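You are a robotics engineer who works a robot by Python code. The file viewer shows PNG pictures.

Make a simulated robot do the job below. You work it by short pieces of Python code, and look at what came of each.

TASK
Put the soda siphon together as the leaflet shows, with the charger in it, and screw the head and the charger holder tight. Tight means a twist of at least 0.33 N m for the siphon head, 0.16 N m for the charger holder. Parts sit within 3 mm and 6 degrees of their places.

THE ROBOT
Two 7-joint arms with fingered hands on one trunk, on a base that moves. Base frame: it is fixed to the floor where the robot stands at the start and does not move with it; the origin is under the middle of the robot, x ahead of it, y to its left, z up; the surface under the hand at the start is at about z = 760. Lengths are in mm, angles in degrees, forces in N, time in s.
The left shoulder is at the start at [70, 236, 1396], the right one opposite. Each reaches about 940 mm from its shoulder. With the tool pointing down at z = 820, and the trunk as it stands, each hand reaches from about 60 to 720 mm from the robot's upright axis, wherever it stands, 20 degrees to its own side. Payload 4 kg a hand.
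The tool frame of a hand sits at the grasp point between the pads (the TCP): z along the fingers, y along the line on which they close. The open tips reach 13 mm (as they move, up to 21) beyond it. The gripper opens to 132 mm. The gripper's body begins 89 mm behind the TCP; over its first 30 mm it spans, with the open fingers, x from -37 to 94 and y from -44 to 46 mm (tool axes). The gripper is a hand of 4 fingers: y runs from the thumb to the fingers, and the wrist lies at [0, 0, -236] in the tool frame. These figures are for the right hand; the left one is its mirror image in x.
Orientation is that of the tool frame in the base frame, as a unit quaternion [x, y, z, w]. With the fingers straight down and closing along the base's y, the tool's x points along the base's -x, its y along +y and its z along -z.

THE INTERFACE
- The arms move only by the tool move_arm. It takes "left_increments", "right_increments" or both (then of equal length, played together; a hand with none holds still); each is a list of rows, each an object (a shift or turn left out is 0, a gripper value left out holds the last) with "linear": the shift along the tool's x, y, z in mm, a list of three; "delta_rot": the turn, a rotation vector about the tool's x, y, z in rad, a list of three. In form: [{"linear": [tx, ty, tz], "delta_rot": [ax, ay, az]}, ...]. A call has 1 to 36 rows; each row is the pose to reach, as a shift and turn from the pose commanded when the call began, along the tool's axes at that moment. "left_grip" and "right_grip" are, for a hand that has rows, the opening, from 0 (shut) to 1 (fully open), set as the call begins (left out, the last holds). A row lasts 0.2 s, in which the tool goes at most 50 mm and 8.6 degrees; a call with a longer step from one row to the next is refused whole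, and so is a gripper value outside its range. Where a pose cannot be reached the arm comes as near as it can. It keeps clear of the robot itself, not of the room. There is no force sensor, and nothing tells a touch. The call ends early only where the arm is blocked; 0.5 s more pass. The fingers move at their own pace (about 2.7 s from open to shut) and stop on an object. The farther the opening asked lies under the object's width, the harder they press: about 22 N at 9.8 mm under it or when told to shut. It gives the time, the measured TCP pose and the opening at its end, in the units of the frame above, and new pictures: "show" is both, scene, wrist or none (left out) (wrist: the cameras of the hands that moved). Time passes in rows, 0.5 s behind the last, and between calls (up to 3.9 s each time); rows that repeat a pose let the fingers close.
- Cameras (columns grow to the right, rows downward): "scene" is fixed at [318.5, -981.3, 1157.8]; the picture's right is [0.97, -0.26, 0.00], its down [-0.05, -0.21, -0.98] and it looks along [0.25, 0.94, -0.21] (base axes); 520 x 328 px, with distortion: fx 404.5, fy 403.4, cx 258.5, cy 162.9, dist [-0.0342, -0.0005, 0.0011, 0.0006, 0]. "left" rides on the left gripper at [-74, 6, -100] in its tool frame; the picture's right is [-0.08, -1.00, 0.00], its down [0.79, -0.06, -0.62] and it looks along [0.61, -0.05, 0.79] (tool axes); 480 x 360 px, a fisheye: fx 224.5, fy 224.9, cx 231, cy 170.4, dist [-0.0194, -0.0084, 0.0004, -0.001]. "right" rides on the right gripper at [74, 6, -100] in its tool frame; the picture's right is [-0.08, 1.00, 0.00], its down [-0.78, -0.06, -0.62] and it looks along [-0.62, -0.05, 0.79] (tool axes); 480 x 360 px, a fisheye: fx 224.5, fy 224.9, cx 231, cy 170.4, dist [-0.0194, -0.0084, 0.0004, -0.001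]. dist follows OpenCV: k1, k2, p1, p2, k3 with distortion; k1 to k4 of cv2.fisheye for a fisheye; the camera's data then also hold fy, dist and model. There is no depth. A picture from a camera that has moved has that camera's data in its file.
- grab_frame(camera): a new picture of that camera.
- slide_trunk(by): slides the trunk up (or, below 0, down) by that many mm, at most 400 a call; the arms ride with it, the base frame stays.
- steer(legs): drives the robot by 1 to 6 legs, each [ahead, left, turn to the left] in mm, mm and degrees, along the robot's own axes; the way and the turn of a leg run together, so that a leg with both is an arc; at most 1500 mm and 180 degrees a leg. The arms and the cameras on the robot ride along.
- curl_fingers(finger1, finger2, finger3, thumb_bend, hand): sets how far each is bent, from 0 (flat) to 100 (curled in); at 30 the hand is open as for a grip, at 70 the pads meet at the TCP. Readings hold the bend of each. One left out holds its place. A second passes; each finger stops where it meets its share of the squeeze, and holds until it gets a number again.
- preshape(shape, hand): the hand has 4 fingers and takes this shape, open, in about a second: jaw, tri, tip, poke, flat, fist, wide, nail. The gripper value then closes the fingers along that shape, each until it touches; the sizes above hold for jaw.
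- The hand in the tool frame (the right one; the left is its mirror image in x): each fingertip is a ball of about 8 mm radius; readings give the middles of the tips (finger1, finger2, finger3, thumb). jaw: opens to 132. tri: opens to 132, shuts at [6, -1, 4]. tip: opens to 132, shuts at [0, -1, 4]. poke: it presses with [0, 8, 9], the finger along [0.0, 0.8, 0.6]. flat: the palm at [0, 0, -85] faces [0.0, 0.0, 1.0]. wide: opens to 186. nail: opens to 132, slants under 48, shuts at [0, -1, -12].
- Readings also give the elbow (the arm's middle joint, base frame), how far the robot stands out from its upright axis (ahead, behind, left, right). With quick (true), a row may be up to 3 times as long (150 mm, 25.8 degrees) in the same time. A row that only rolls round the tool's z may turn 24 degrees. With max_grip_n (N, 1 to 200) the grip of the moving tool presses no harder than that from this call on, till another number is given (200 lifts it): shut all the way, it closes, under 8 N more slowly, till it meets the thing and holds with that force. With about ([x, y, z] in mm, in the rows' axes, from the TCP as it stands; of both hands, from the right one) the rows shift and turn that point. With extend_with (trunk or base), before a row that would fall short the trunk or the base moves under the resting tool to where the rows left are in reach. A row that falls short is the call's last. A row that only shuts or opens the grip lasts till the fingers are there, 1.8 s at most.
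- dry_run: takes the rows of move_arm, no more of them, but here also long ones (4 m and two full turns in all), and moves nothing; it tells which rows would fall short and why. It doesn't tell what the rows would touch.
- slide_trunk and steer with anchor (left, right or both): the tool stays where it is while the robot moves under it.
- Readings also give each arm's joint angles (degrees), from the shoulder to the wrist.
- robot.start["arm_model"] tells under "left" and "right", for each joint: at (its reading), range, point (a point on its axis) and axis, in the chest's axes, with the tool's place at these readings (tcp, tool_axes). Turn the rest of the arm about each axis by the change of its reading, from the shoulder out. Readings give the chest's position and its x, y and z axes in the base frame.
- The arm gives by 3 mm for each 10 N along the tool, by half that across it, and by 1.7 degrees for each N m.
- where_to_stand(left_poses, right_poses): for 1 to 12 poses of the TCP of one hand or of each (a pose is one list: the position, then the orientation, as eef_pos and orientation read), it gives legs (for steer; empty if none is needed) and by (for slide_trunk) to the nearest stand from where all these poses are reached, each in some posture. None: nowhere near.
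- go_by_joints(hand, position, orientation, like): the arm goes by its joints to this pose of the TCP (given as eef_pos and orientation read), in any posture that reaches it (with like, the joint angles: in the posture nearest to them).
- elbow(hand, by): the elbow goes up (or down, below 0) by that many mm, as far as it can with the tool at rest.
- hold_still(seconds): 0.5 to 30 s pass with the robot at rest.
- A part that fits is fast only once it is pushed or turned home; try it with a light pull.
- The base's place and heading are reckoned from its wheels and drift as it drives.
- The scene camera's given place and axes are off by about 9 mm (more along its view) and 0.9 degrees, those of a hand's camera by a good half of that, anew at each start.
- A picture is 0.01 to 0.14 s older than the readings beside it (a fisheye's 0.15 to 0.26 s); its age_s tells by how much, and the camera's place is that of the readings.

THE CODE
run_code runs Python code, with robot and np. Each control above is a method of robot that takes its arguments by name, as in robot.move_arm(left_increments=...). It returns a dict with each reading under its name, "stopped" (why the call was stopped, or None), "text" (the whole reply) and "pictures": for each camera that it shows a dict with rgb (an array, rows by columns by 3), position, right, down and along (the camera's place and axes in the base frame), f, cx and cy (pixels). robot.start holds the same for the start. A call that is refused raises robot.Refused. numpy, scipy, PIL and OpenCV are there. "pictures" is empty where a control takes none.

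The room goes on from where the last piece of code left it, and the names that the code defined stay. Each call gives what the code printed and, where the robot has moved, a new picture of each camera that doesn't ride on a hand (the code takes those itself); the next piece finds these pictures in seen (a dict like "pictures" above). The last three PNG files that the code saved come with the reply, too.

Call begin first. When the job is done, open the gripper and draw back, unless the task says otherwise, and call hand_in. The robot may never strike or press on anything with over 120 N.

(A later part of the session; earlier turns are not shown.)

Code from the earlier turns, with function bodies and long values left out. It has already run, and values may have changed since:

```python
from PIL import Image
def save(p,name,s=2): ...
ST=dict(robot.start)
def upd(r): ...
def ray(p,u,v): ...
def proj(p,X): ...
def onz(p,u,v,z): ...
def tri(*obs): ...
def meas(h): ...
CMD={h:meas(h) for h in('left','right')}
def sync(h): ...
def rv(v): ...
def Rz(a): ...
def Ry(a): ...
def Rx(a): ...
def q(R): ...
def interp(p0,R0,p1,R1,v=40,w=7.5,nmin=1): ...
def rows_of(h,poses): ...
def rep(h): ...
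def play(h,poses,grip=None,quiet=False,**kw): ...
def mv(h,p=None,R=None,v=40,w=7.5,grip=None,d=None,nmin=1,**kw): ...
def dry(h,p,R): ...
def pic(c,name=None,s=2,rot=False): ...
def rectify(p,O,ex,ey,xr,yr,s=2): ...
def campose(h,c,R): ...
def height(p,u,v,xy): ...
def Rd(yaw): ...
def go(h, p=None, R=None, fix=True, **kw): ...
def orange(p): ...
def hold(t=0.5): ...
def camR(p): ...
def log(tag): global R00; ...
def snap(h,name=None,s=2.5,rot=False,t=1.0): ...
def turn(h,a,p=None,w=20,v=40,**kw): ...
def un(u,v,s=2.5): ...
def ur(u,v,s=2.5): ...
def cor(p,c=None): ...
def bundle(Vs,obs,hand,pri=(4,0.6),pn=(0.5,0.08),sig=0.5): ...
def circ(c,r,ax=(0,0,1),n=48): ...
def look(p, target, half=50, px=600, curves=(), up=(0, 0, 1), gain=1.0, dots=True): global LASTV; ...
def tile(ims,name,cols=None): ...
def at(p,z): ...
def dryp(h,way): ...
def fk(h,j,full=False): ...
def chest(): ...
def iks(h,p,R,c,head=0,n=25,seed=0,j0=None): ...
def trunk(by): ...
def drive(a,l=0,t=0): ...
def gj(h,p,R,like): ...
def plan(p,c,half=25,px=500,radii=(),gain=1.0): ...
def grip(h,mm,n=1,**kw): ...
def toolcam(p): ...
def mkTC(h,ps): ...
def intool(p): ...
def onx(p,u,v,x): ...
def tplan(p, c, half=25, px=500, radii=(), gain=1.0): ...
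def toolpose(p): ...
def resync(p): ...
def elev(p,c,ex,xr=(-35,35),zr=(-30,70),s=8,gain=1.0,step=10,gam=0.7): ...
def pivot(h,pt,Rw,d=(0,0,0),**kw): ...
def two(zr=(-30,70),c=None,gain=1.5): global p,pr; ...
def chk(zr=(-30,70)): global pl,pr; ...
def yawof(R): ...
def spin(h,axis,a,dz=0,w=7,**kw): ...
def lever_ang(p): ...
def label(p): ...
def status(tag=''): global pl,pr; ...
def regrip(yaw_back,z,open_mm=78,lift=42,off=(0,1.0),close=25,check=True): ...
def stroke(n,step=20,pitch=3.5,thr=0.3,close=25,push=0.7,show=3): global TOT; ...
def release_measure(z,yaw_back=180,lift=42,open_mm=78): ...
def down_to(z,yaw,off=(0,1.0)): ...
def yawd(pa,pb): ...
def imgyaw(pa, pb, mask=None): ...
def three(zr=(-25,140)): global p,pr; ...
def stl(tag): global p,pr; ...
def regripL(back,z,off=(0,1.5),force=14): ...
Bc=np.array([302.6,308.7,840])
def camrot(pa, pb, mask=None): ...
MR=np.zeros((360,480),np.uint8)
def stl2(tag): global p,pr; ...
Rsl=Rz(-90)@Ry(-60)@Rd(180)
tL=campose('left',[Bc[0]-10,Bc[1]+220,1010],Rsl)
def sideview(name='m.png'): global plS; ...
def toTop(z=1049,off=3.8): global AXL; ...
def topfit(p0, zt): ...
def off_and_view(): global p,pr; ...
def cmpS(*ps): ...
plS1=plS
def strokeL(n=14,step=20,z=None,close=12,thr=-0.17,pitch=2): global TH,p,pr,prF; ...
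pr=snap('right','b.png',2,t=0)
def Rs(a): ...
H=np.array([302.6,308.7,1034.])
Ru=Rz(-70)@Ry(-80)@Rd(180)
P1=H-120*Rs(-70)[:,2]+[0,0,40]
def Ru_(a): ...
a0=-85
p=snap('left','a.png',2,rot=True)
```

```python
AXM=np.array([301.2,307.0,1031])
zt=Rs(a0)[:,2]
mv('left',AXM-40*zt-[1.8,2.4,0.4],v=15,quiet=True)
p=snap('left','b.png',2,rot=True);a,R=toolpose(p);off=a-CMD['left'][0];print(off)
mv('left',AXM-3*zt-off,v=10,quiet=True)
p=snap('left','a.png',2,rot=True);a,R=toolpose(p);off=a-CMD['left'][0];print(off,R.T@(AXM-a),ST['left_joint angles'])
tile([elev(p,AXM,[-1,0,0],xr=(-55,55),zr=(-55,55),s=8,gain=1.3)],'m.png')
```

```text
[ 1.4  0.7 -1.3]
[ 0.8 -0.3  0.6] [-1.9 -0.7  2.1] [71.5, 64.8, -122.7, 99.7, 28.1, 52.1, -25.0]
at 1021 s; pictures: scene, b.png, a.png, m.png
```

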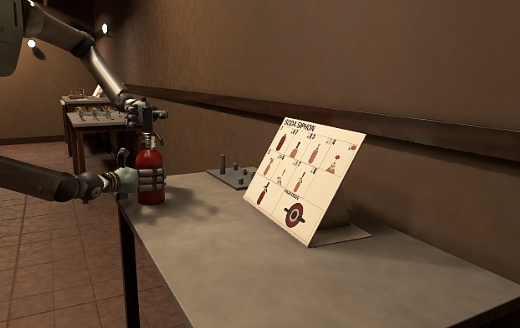

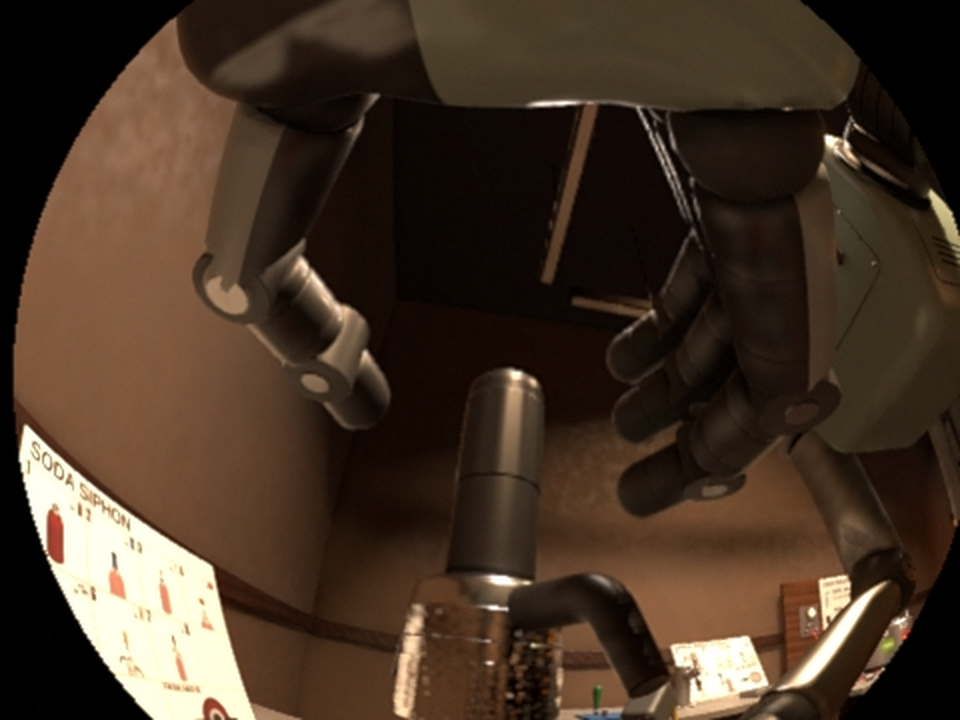

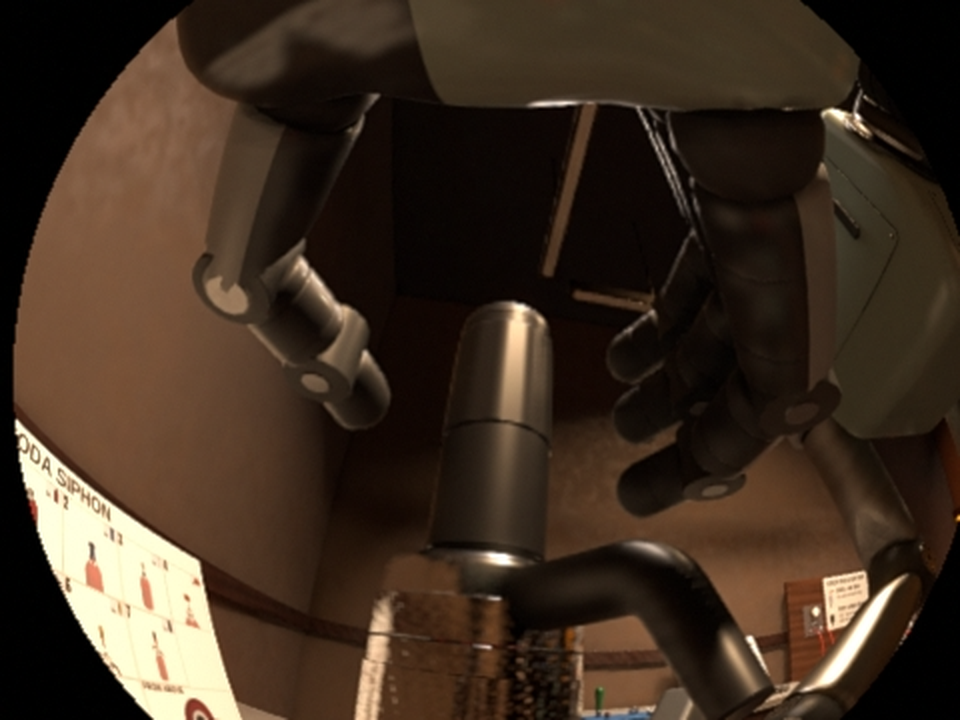

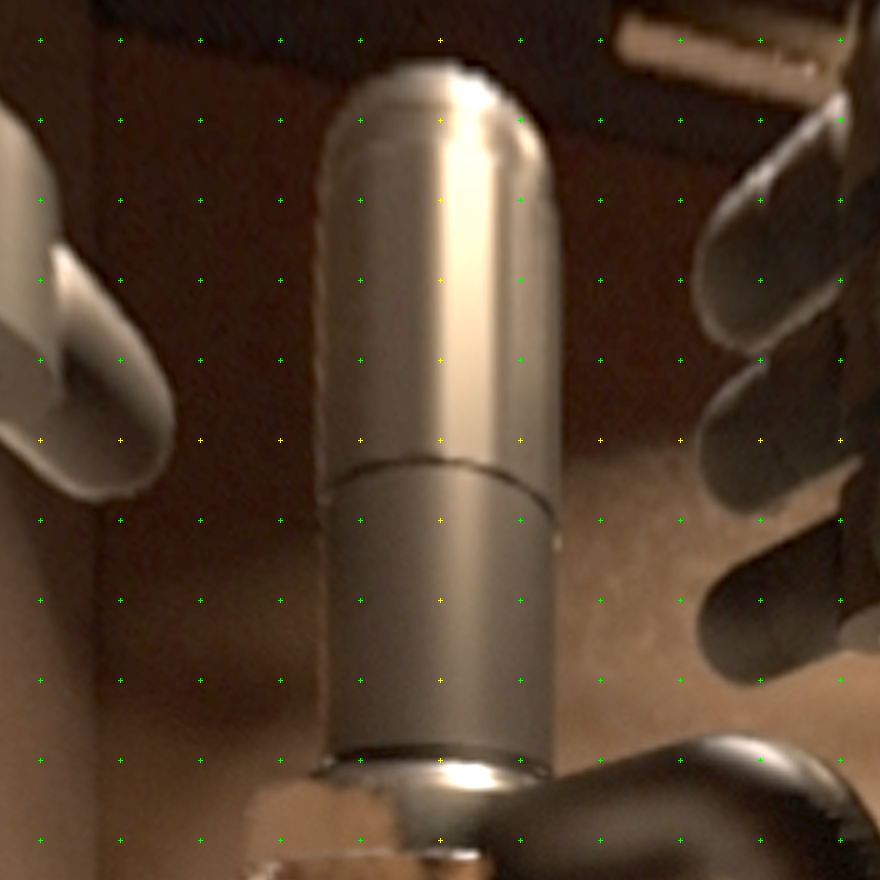

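```python
AXS=(AXM-off)[:2]
prF=snap('right')
grip('left',12,9,max_grip_n=200)
stl2('closed');save(p,'a.png',2)
base=camrot(prF,pr,MR)[0][2]
for i in range(8):
    spin('left',AXS,-3,w=3)
    v_=stl2(str(3*(i+1)))
    print('   ',ST['left_fingertips'])
    if v_<-0.55: break
save(p,'b.png',2)
```

```text
width 23.3 tips [[-22.6, 19.0, 4.8], [-0.6, 19.2, 5.2], [23.0, 18.6, 5.0], [0.1, -21.5, 2.9]] [64.0, 64.0, 64.0, 63.0]
closed yaw 125 [ 300.2  308.7 1032.8] err [ 0.6 -0.6  0.5] Lyaw -0.16 j7 -25.0 23.3 | R img [0.0, -0.03, 0.13] 39 read 0.13
3 yaw 122 [ 301.3  308.8 1033.1] err [ 1.7 -0.6  0.7] Lyaw 0.43 j7 -24.2 23.4 | R img [0.03, -0.03, 0.02] 39 read 0.01
    [[-22.6, 19.0, 4.8], [-0.6, 19.2, 5.2], [23.0, 18.6, 5.0], [0.1, -21.5, 2.9]]
6 yaw 119 [ 301.5  309.5 1033.1] err [1.7 0.1 0.8] Lyaw 0.18 j7 -23.8 23.6 | R img [-0.08, 0.01, -0.18] 39 read -0.17
    [[-22.6, 19.0, 4.8], [-0.6, 19.2, 5.2], [23.6, 19.0, 5.2], [0.3, -19.6, 3.5]]
9 yaw 116 [ 301.2  309.5 1032.2] err [ 1.3  0.  -0.1] Lyaw 0.32 j7 -23.2 23.5 | R img [-0.02, -0.04, -0.37] 39 read -0.41
    [[-22.6, 19.0, 4.8], [-0.2, 19.0, 5.4], [23.6, 19.0, 5.2], [0.3, -19.6, 3.5]]
12 yaw 113 [ 301.1  308.9 1033. ] err [ 1.1 -0.6  0.7] Lyaw 0.60 j7 -22.6 23.1 | R img [-0.05, -0.04, -0.45] 39 read -0.49
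    [[-22.9, 19.5, 5.9], [-0.2, 19.0, 5.4], [23.6, 19.0, 5.2], [-0.6, -19.8, 3.9]]
15 yaw 110 [ 301.4  309.5 1032.5] err [1.4 0.  0.2] Lyaw 0.57 j7 -22.0 23.0 | R img [-0.04, 0.01, -0.51] 39 read -0.50
    [[-22.9, 19.5, 5.9], [-0.2, 19.0, 5.4], [23.6, 19.0, 5.2], [-0.6, -19.8, 3.9]]
18 yaw 107 [ 301.6  310.9 1033.3] err [1.4 1.4 1. ] Lyaw 0.42 j7 -21.8 22.5 | R img [-0.1, -0.03, -0.46] 39 read -0.57
    [[-22.9, 19.5, 5.9], [-0.2, 19.0, 5.4], [23.6, 19.0, 5.2], [-0.6, -19.8, 3.9]]
21 yaw 104 [ 301.   310.2 1033.9] err [0.7 0.7 1.6] Lyaw 0.59 j7 -21.5 21.9 | R img [0.09, -0.04, -0.54] 37 read -0.63
    [[-22.9, 19.5, 5.9], [0.1, 19.1, 4.6], [23.6, 19.0, 5.2], [-0.5, -21.0, 3.2]]
24 yaw 101 [ 300.9  309.1 1033.1] err [ 0.5 -0.3  0.8] Lyaw 0.80 j7 -21.2 21.9 | R img [-0.05, -0.02, -0.64] 38 read -0.72
    [[-22.9, 19.5, 5.9], [0.1, 19.1, 4.6], [23.6, 19.0, 5.2], [-0.5, -21.0, 3.2]]
at 1035 s; pictures: scene, a.png, b.png
```

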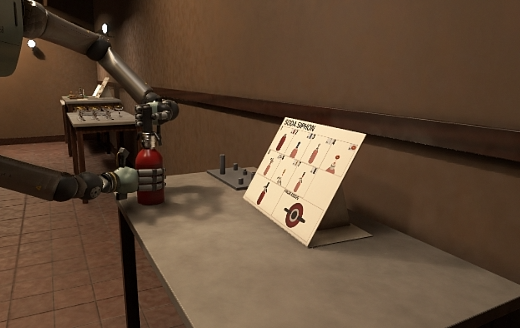

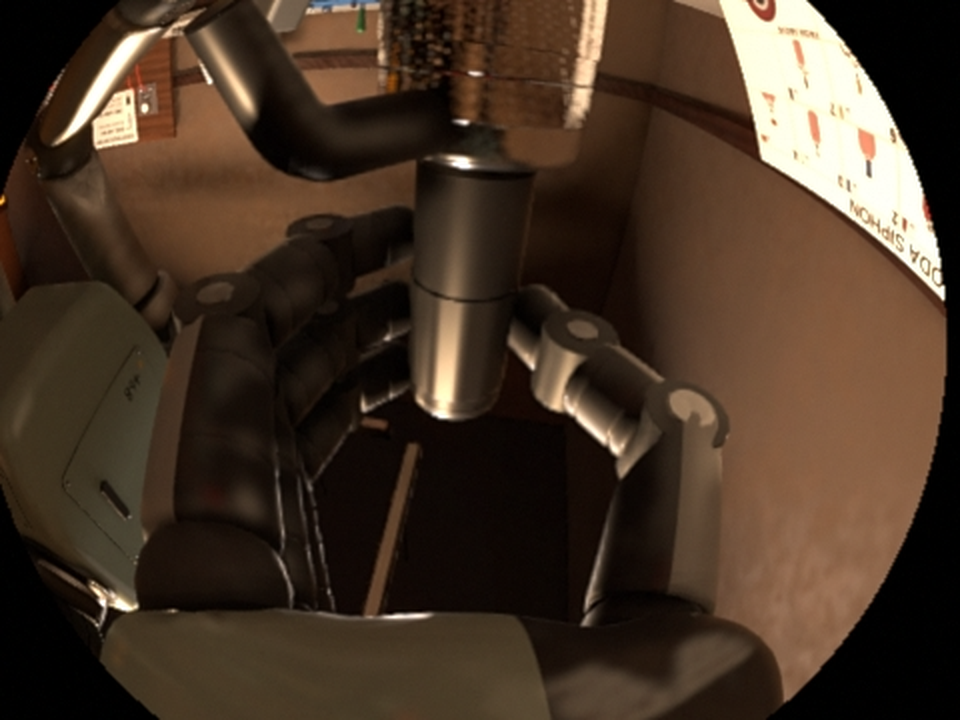

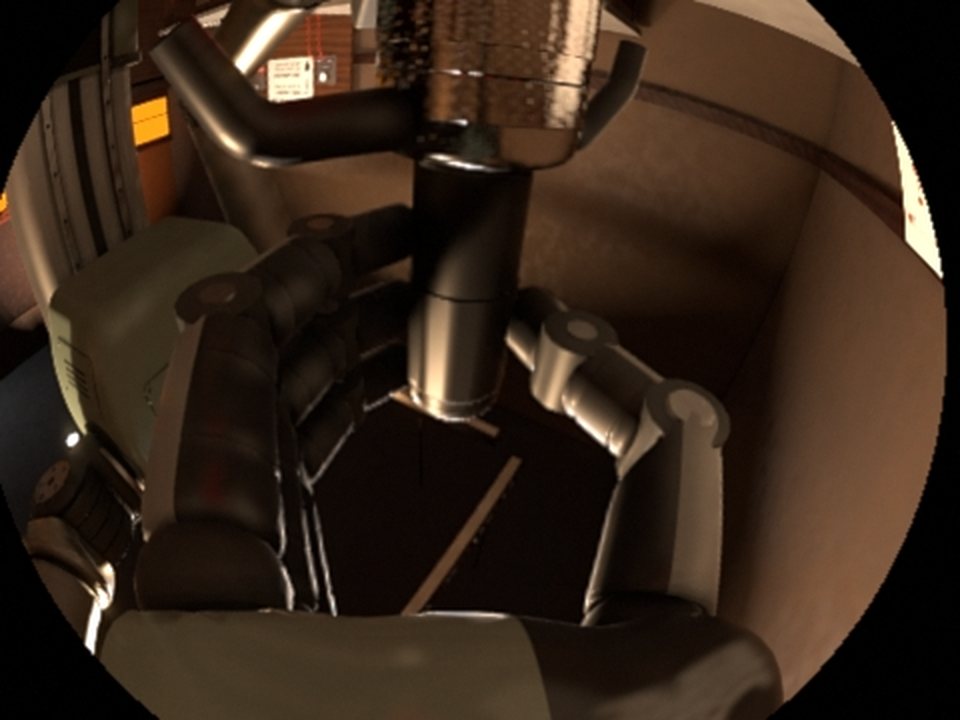

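```python
pLd,prLd=p,pr
grip('left',66,6)
p=snap('left');pr=snap('right',t=0)
print('left read',yawd(p,pLd),'right img',camrot(pr,prLd,MR)[0].tolist(),'read',yawd(pr,prLd))
zt=CMD['left'][1][:,2]
print(dryp('left',[(CMD['left'][0]-100*zt,CMD['left'][1]),(tL,Rsl)]))
mv('left',d=-90*zt,v=15,quiet=True);print(ST['left_eef_pos'] if 'left_eef_pos' in ST else meas('left')[0])
mv('left',tL,Rsl,grip=1.0,v=20,quiet=True)
plS2=snap('left','b.png',2,rot=True)
cmpS(plS1,plS,plS2)
```

```text
width 65.0 tips [[-22.8, 39.4, 4.6], [-0.2, 39.5, 5.1], [22.6, 41.2, 4.8], [-0.3, -41.8, 3.2]] [50.0, 50.0, 50.0, 50.0]
left read [ 0.   0.1 -0.8] right img [-0.19, 0.03, -0.49] read [0.  0.1 0.6]
4 rows: every row is in reach
[328.8, 394.8, 1031.6]
groove 21.44 ring2 -29.09 ring3 -39.86 diff 55.91
groove 18.10 ring2 -30.91 ring3 -40.93 diff 54.02
groove 18.80 ring2 -29.16 ring3 -39.74 diff 53.25
at 1043 s; pictures: scene, b.png, m.png
```

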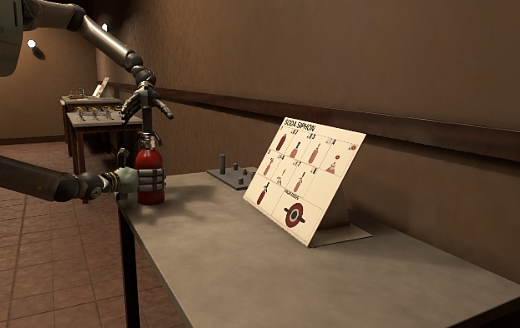

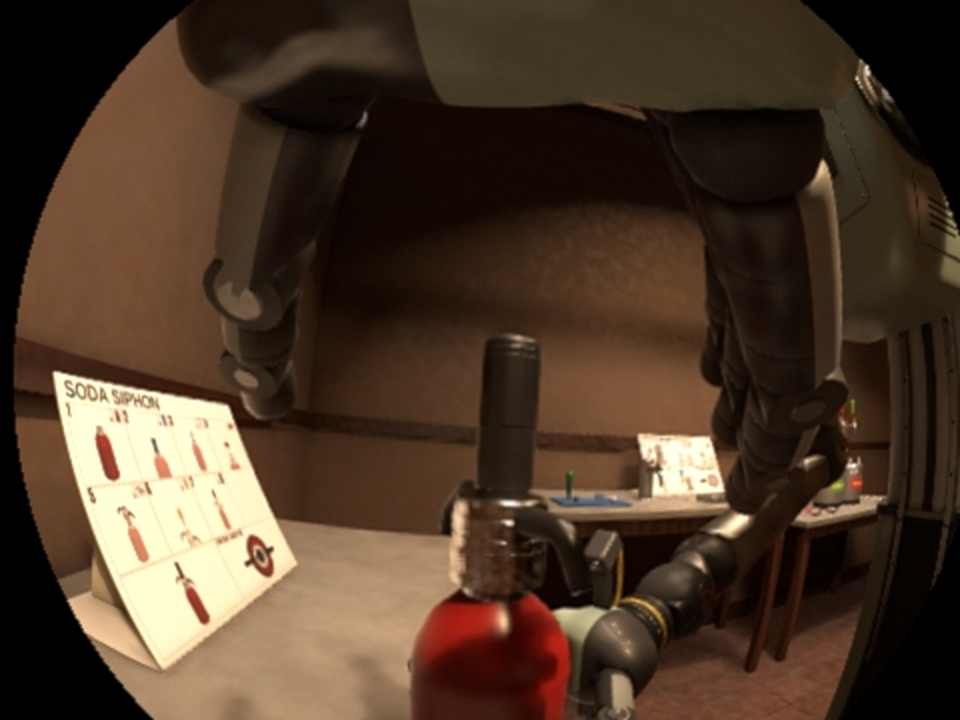

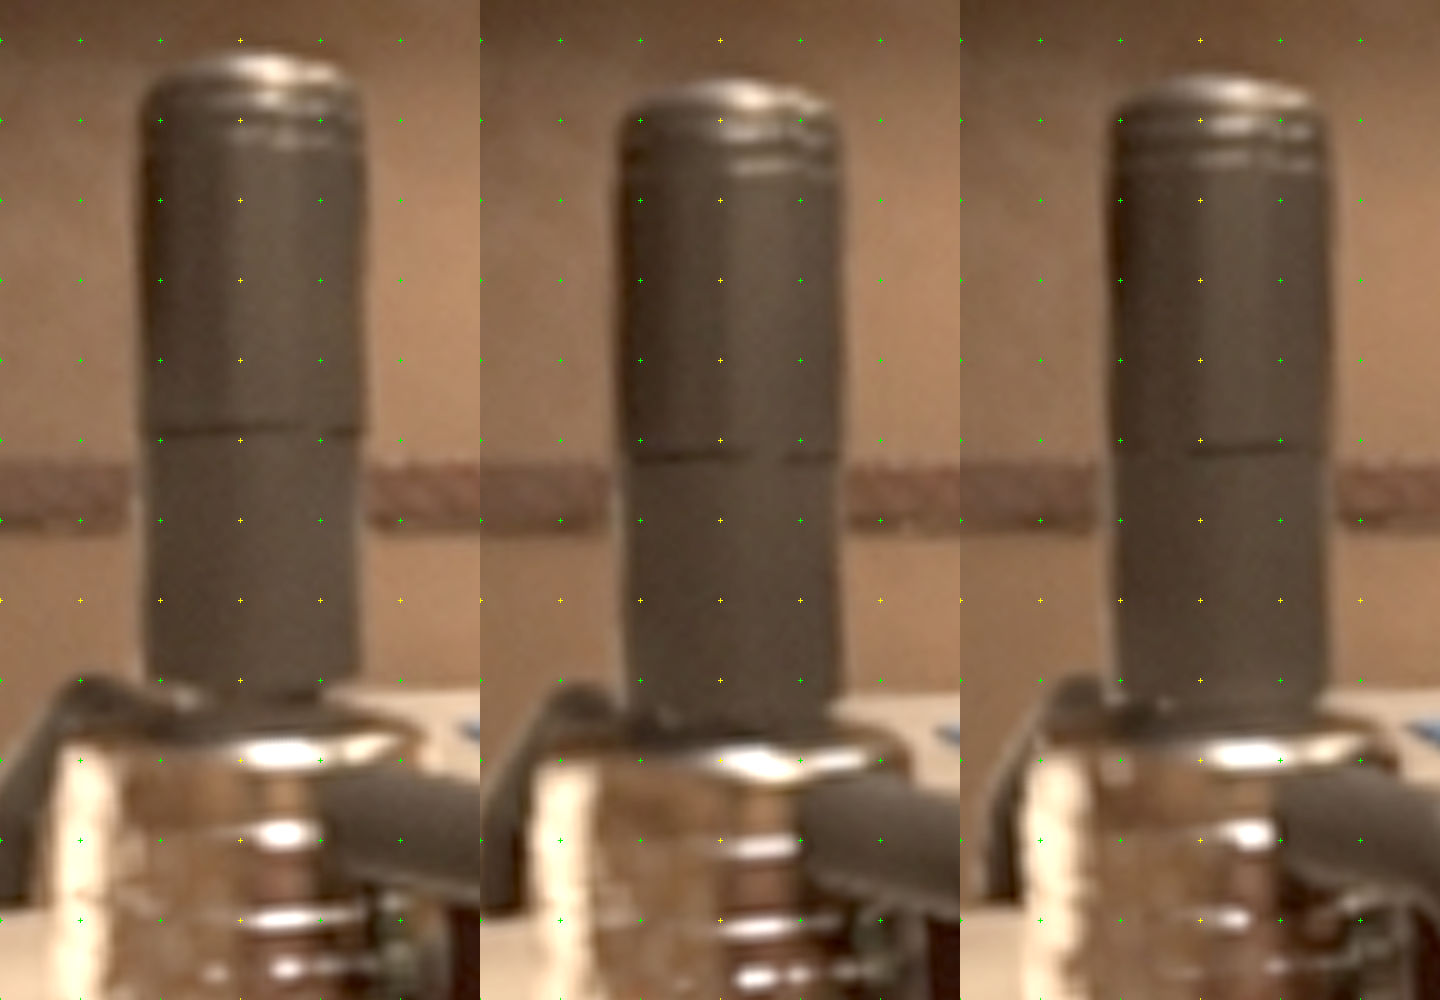

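```python
mv('left',[310,500,1080],Rz(-70)@Ry(-45)@Rd(180),quiet=True)
p0,R0=CMD['right'];c=np.array([302.6,308.7,p0[2]])
way=[(c+Rz(a)@(p0-c),Rz(a)@R0) for a in(11,22,33)]
pe,Re=way[-1]
way+=[(pe-140*Re[:,2],Re)]
print(dryp('right',way));print(ST['right_elbow'],ST['right_joint angles'])
p=snap('left','a.png',2,rot=True)
```

```text
5 rows: every row is in reach
[-149.8, -20.3, 1002.9] [-15.6, -7.7, -19.8, 82.8, -25.7, 7.4, 70.7]
at 1045 s; pictures: scene, a.png
```

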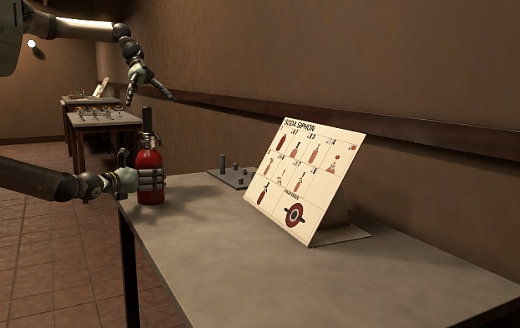

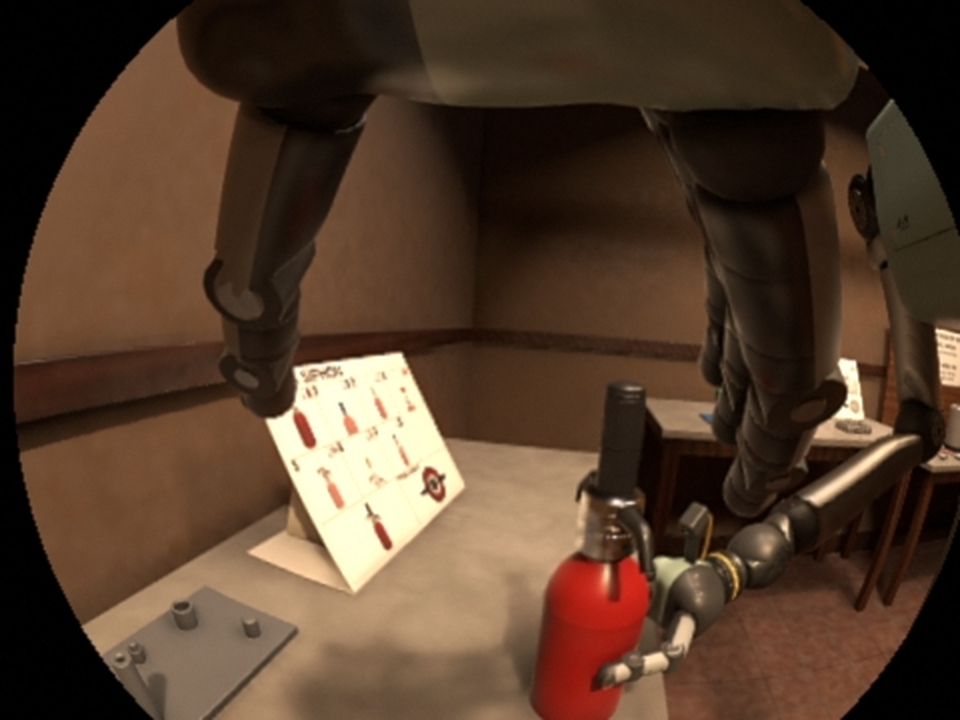

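```python
spin('right',[302.6,308.7],33,w=2)
print(meas('right')[0],CMD['right'][0],ST['right_width'],ST['right_joint angles'])
p=snap('left','a.png',2,rot=True);pr=snap('right','b.png',2,t=0)
tile([elev(p,at(Bc,915),[-1,0,0],xr=(-100,100),zr=(-170,170),s=3,gain=1.2)],'m.png')
```

```text
[302.7 307.3 845.2] [302.9 308.6 845. ] 75.6 [8.7, 5.0, -25.3, 67.1, -54.6, 11.8, 81.1]
at 1050 s; pictures: scene, a.png, b.png, m.png
```

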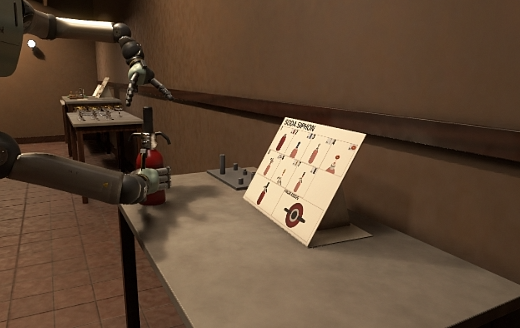

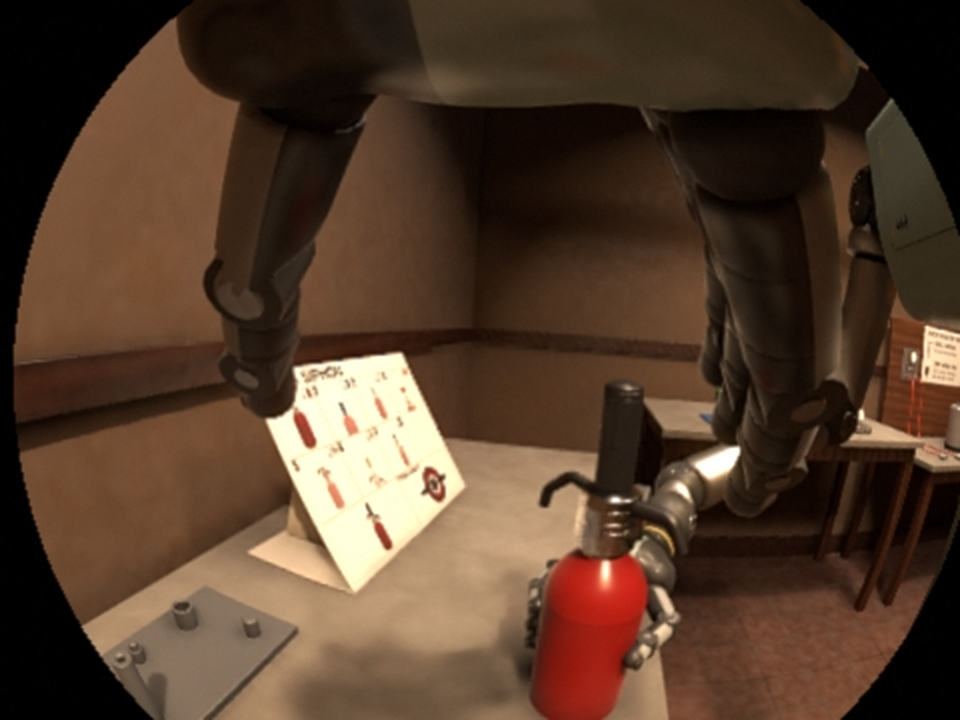

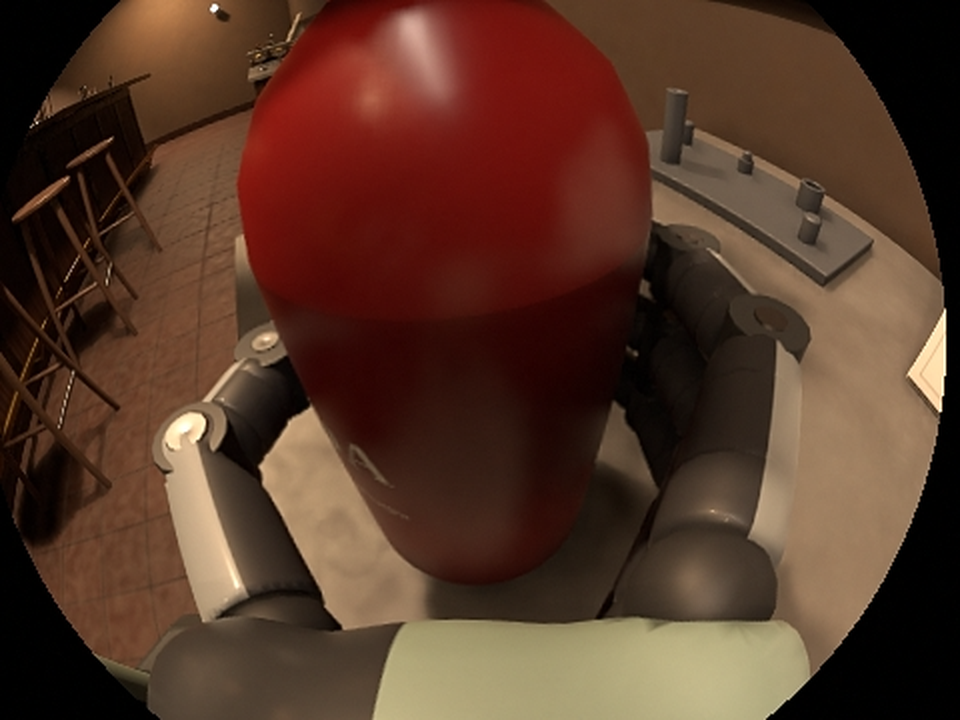

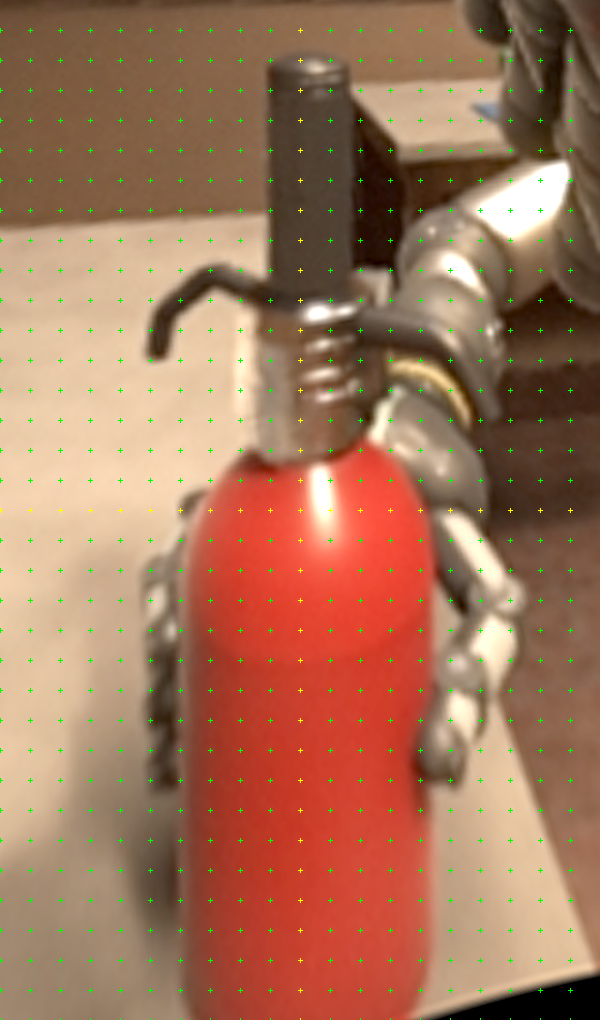

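```python
grip('right',90,4);grip('right',132,6)
pr=snap('right',t=0.8)
zt=CMD['right'][1][:,2]
mv('right',d=-140*zt,v=15,quiet=True)
pr=snap('right','b.png',2)
print(dryp('right',[(CMD['right'][0]+[-20,-60,100],CMD['right'][1])]))
mv('right',d=[-20,-60,100],v=25,quiet=True)
pr=snap('right','a.png',2)
print(meas('right')[0],meas('left')[0],ST['left_width'],ST['right_width'])
pic('scene','c.png',2)
```

```text
width 88.4 tips [[22.5, 52.6, 4.4], [0.8, 53.7, 5.4], [-22.1, 53.3, 5.0], [-0.3, -55.3, 4.5]] [43.0, 43.0, 43.0, 44.0]
width 131.5 tips [[23.7, 74.2, 4.2], [-0.4, 74.4, 5.2], [-22.4, 74.1, 4.2], [-0.2, -74.5, 3.9]] [30.0, 30.0, 30.0, 30.0]
2 rows: every row is in reach
[252.7 112.2 958.2] [ 312.9  498.9 1078.6] 132.0 131.5
at 1061 s; pictures: scene, b.png, a.png, c.png
```

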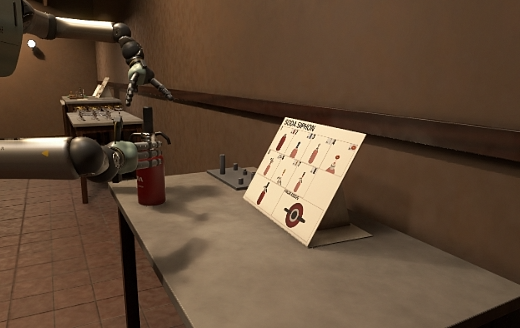

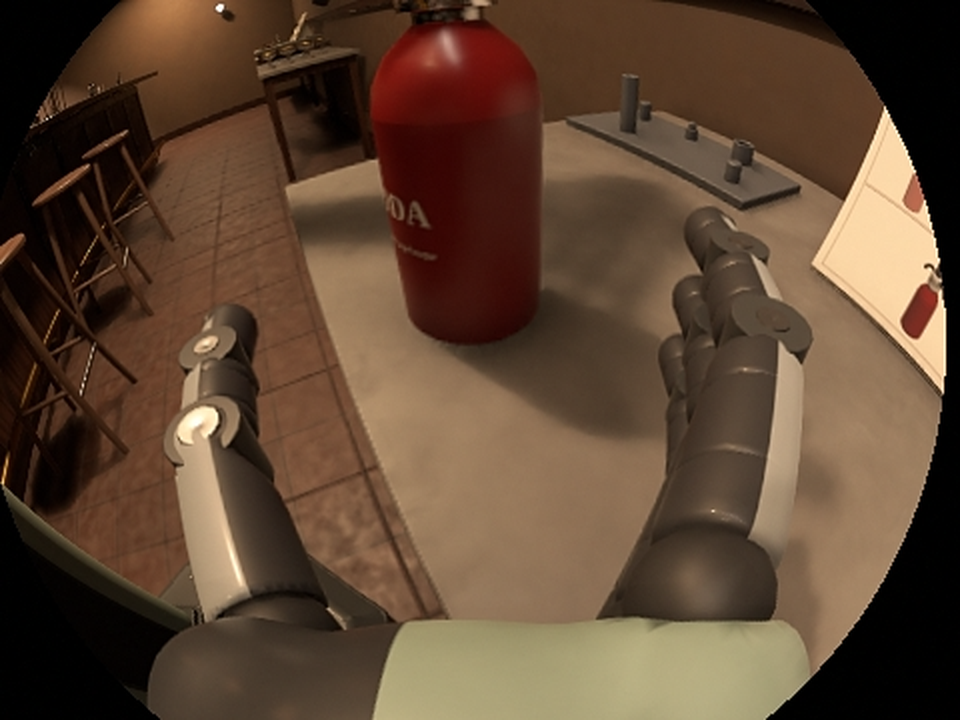

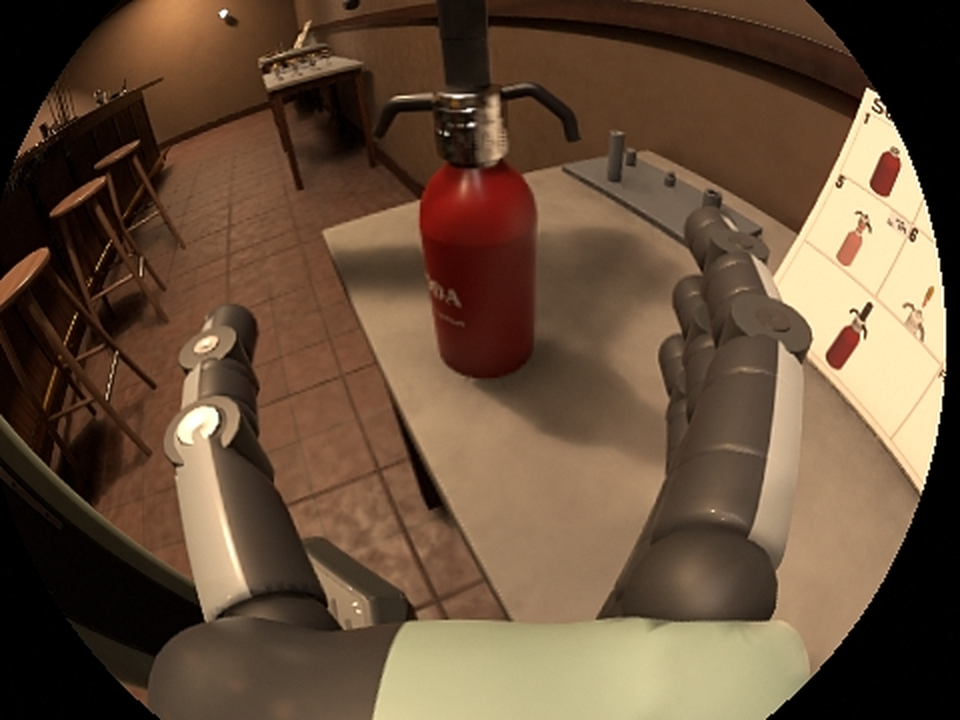

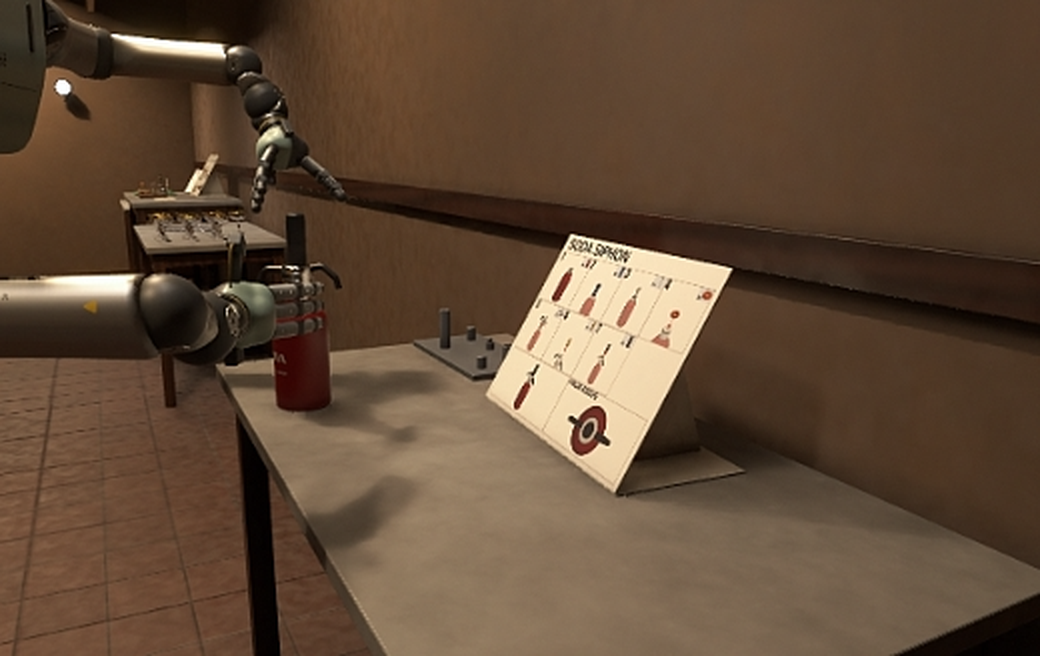

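```python
trunk(130)
hold(3)
s1=pic('scene','c.png',2);s0=robot.start['pictures'].get('scene')
if s0 is not None:
    Image.fromarray(np.vstack([s0['rgb'],s1['rgb']])).resize((1040,1312),Image.LANCZOS).save('c.png')
pic('right','a.png',2)
print(meas('right')[0],meas('left')[0])
```

```text
None [-154.5, 160.7, 1459.8]
left pos [ 313.8  496.6 1197.9] err [  3.8  -3.4 -12.1] roterr [-0.   0.1 -0. ] w 132.0 j [ 133.6   89.9 -138.9  111.4  -52.3   30.6  -40.2]
right pos [ 253.3  111.6 1077.8] err [-0.6 -0.6 -9.4] roterr [-0.   0.3 -0.2] w 131.5 j [ -8.2  25.8  -4.3 103.6 -67.   17.1 101.7]
[ 253.   111.4 1078.2] [ 313.3  497.9 1198.3]
at 1066 s; pictures: scene, c.png, a.png
```

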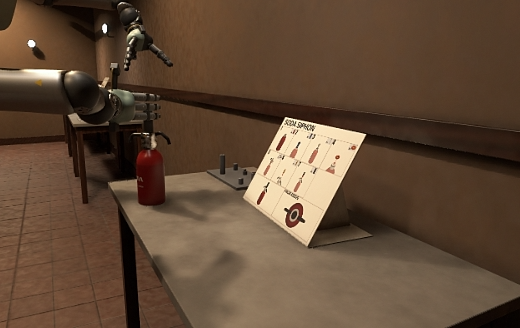

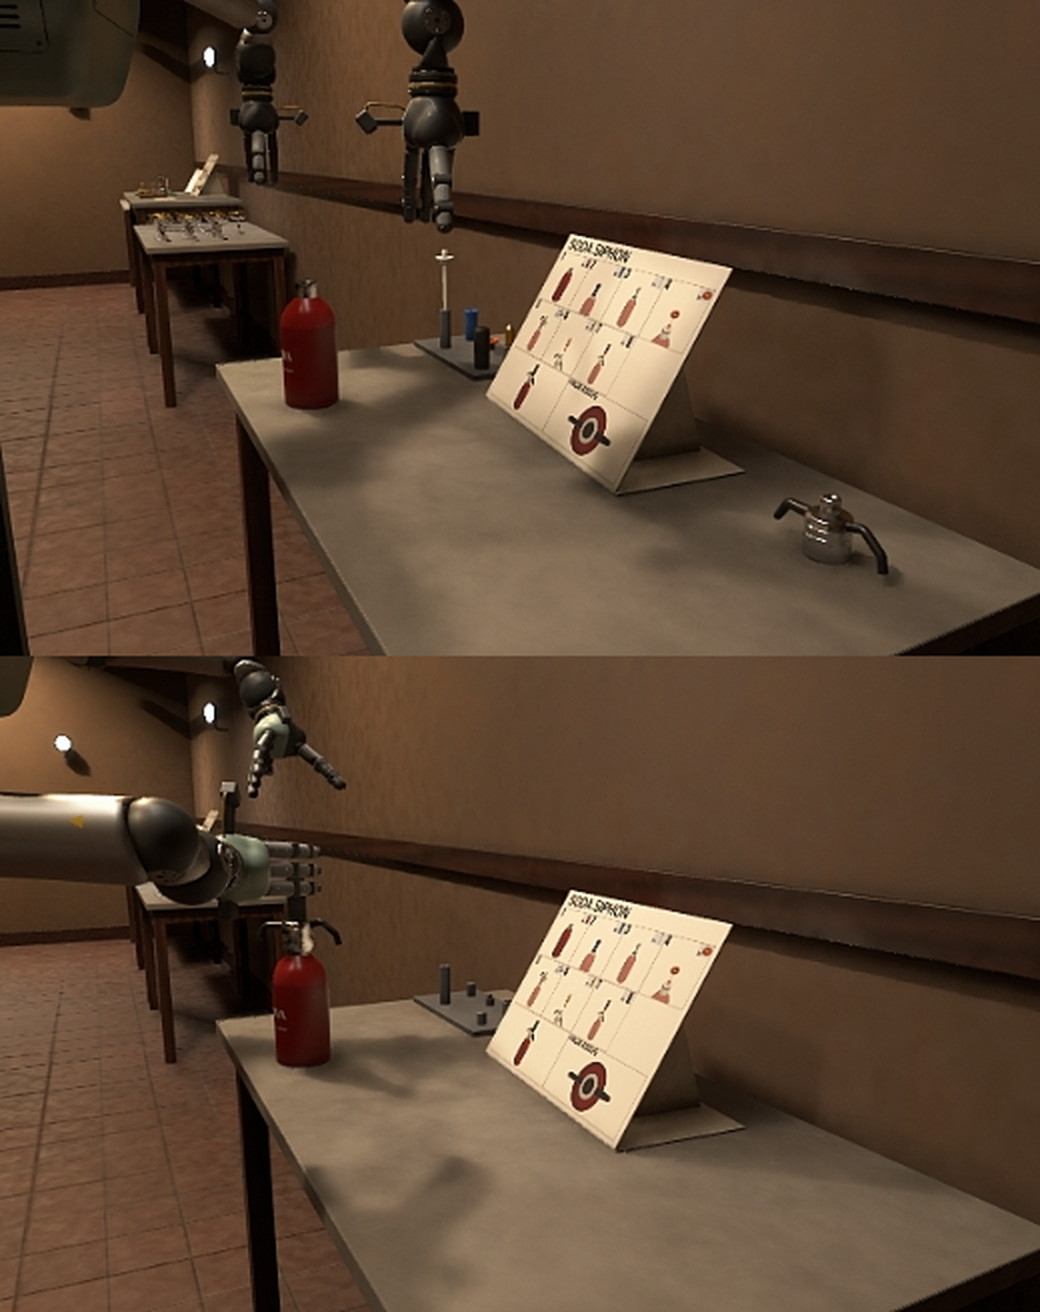

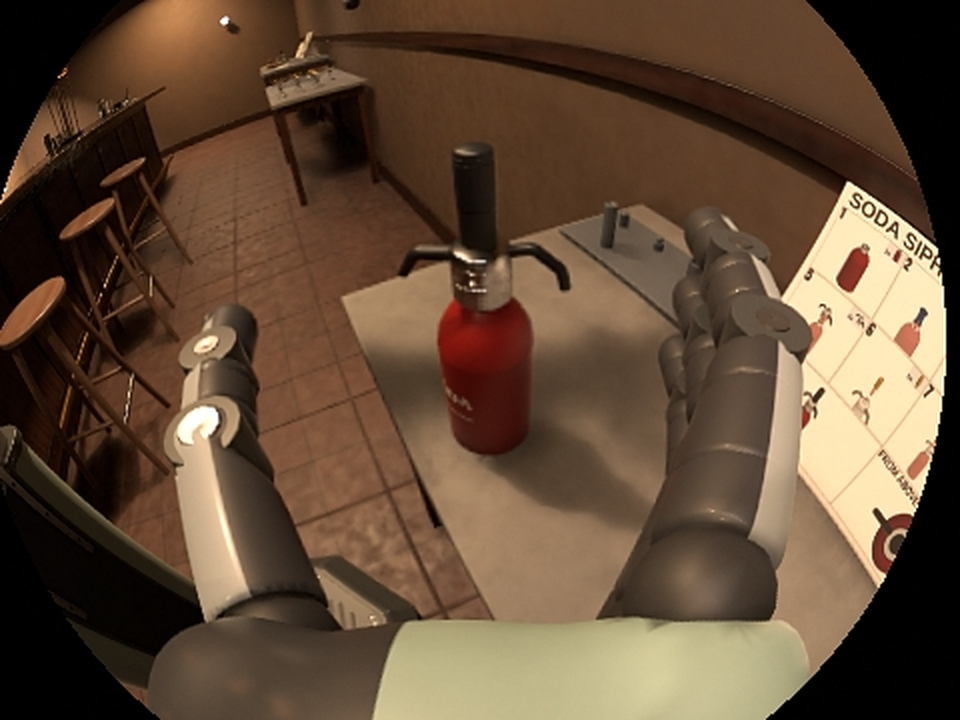

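Request:
hand_in()

```text
Handed in.
```

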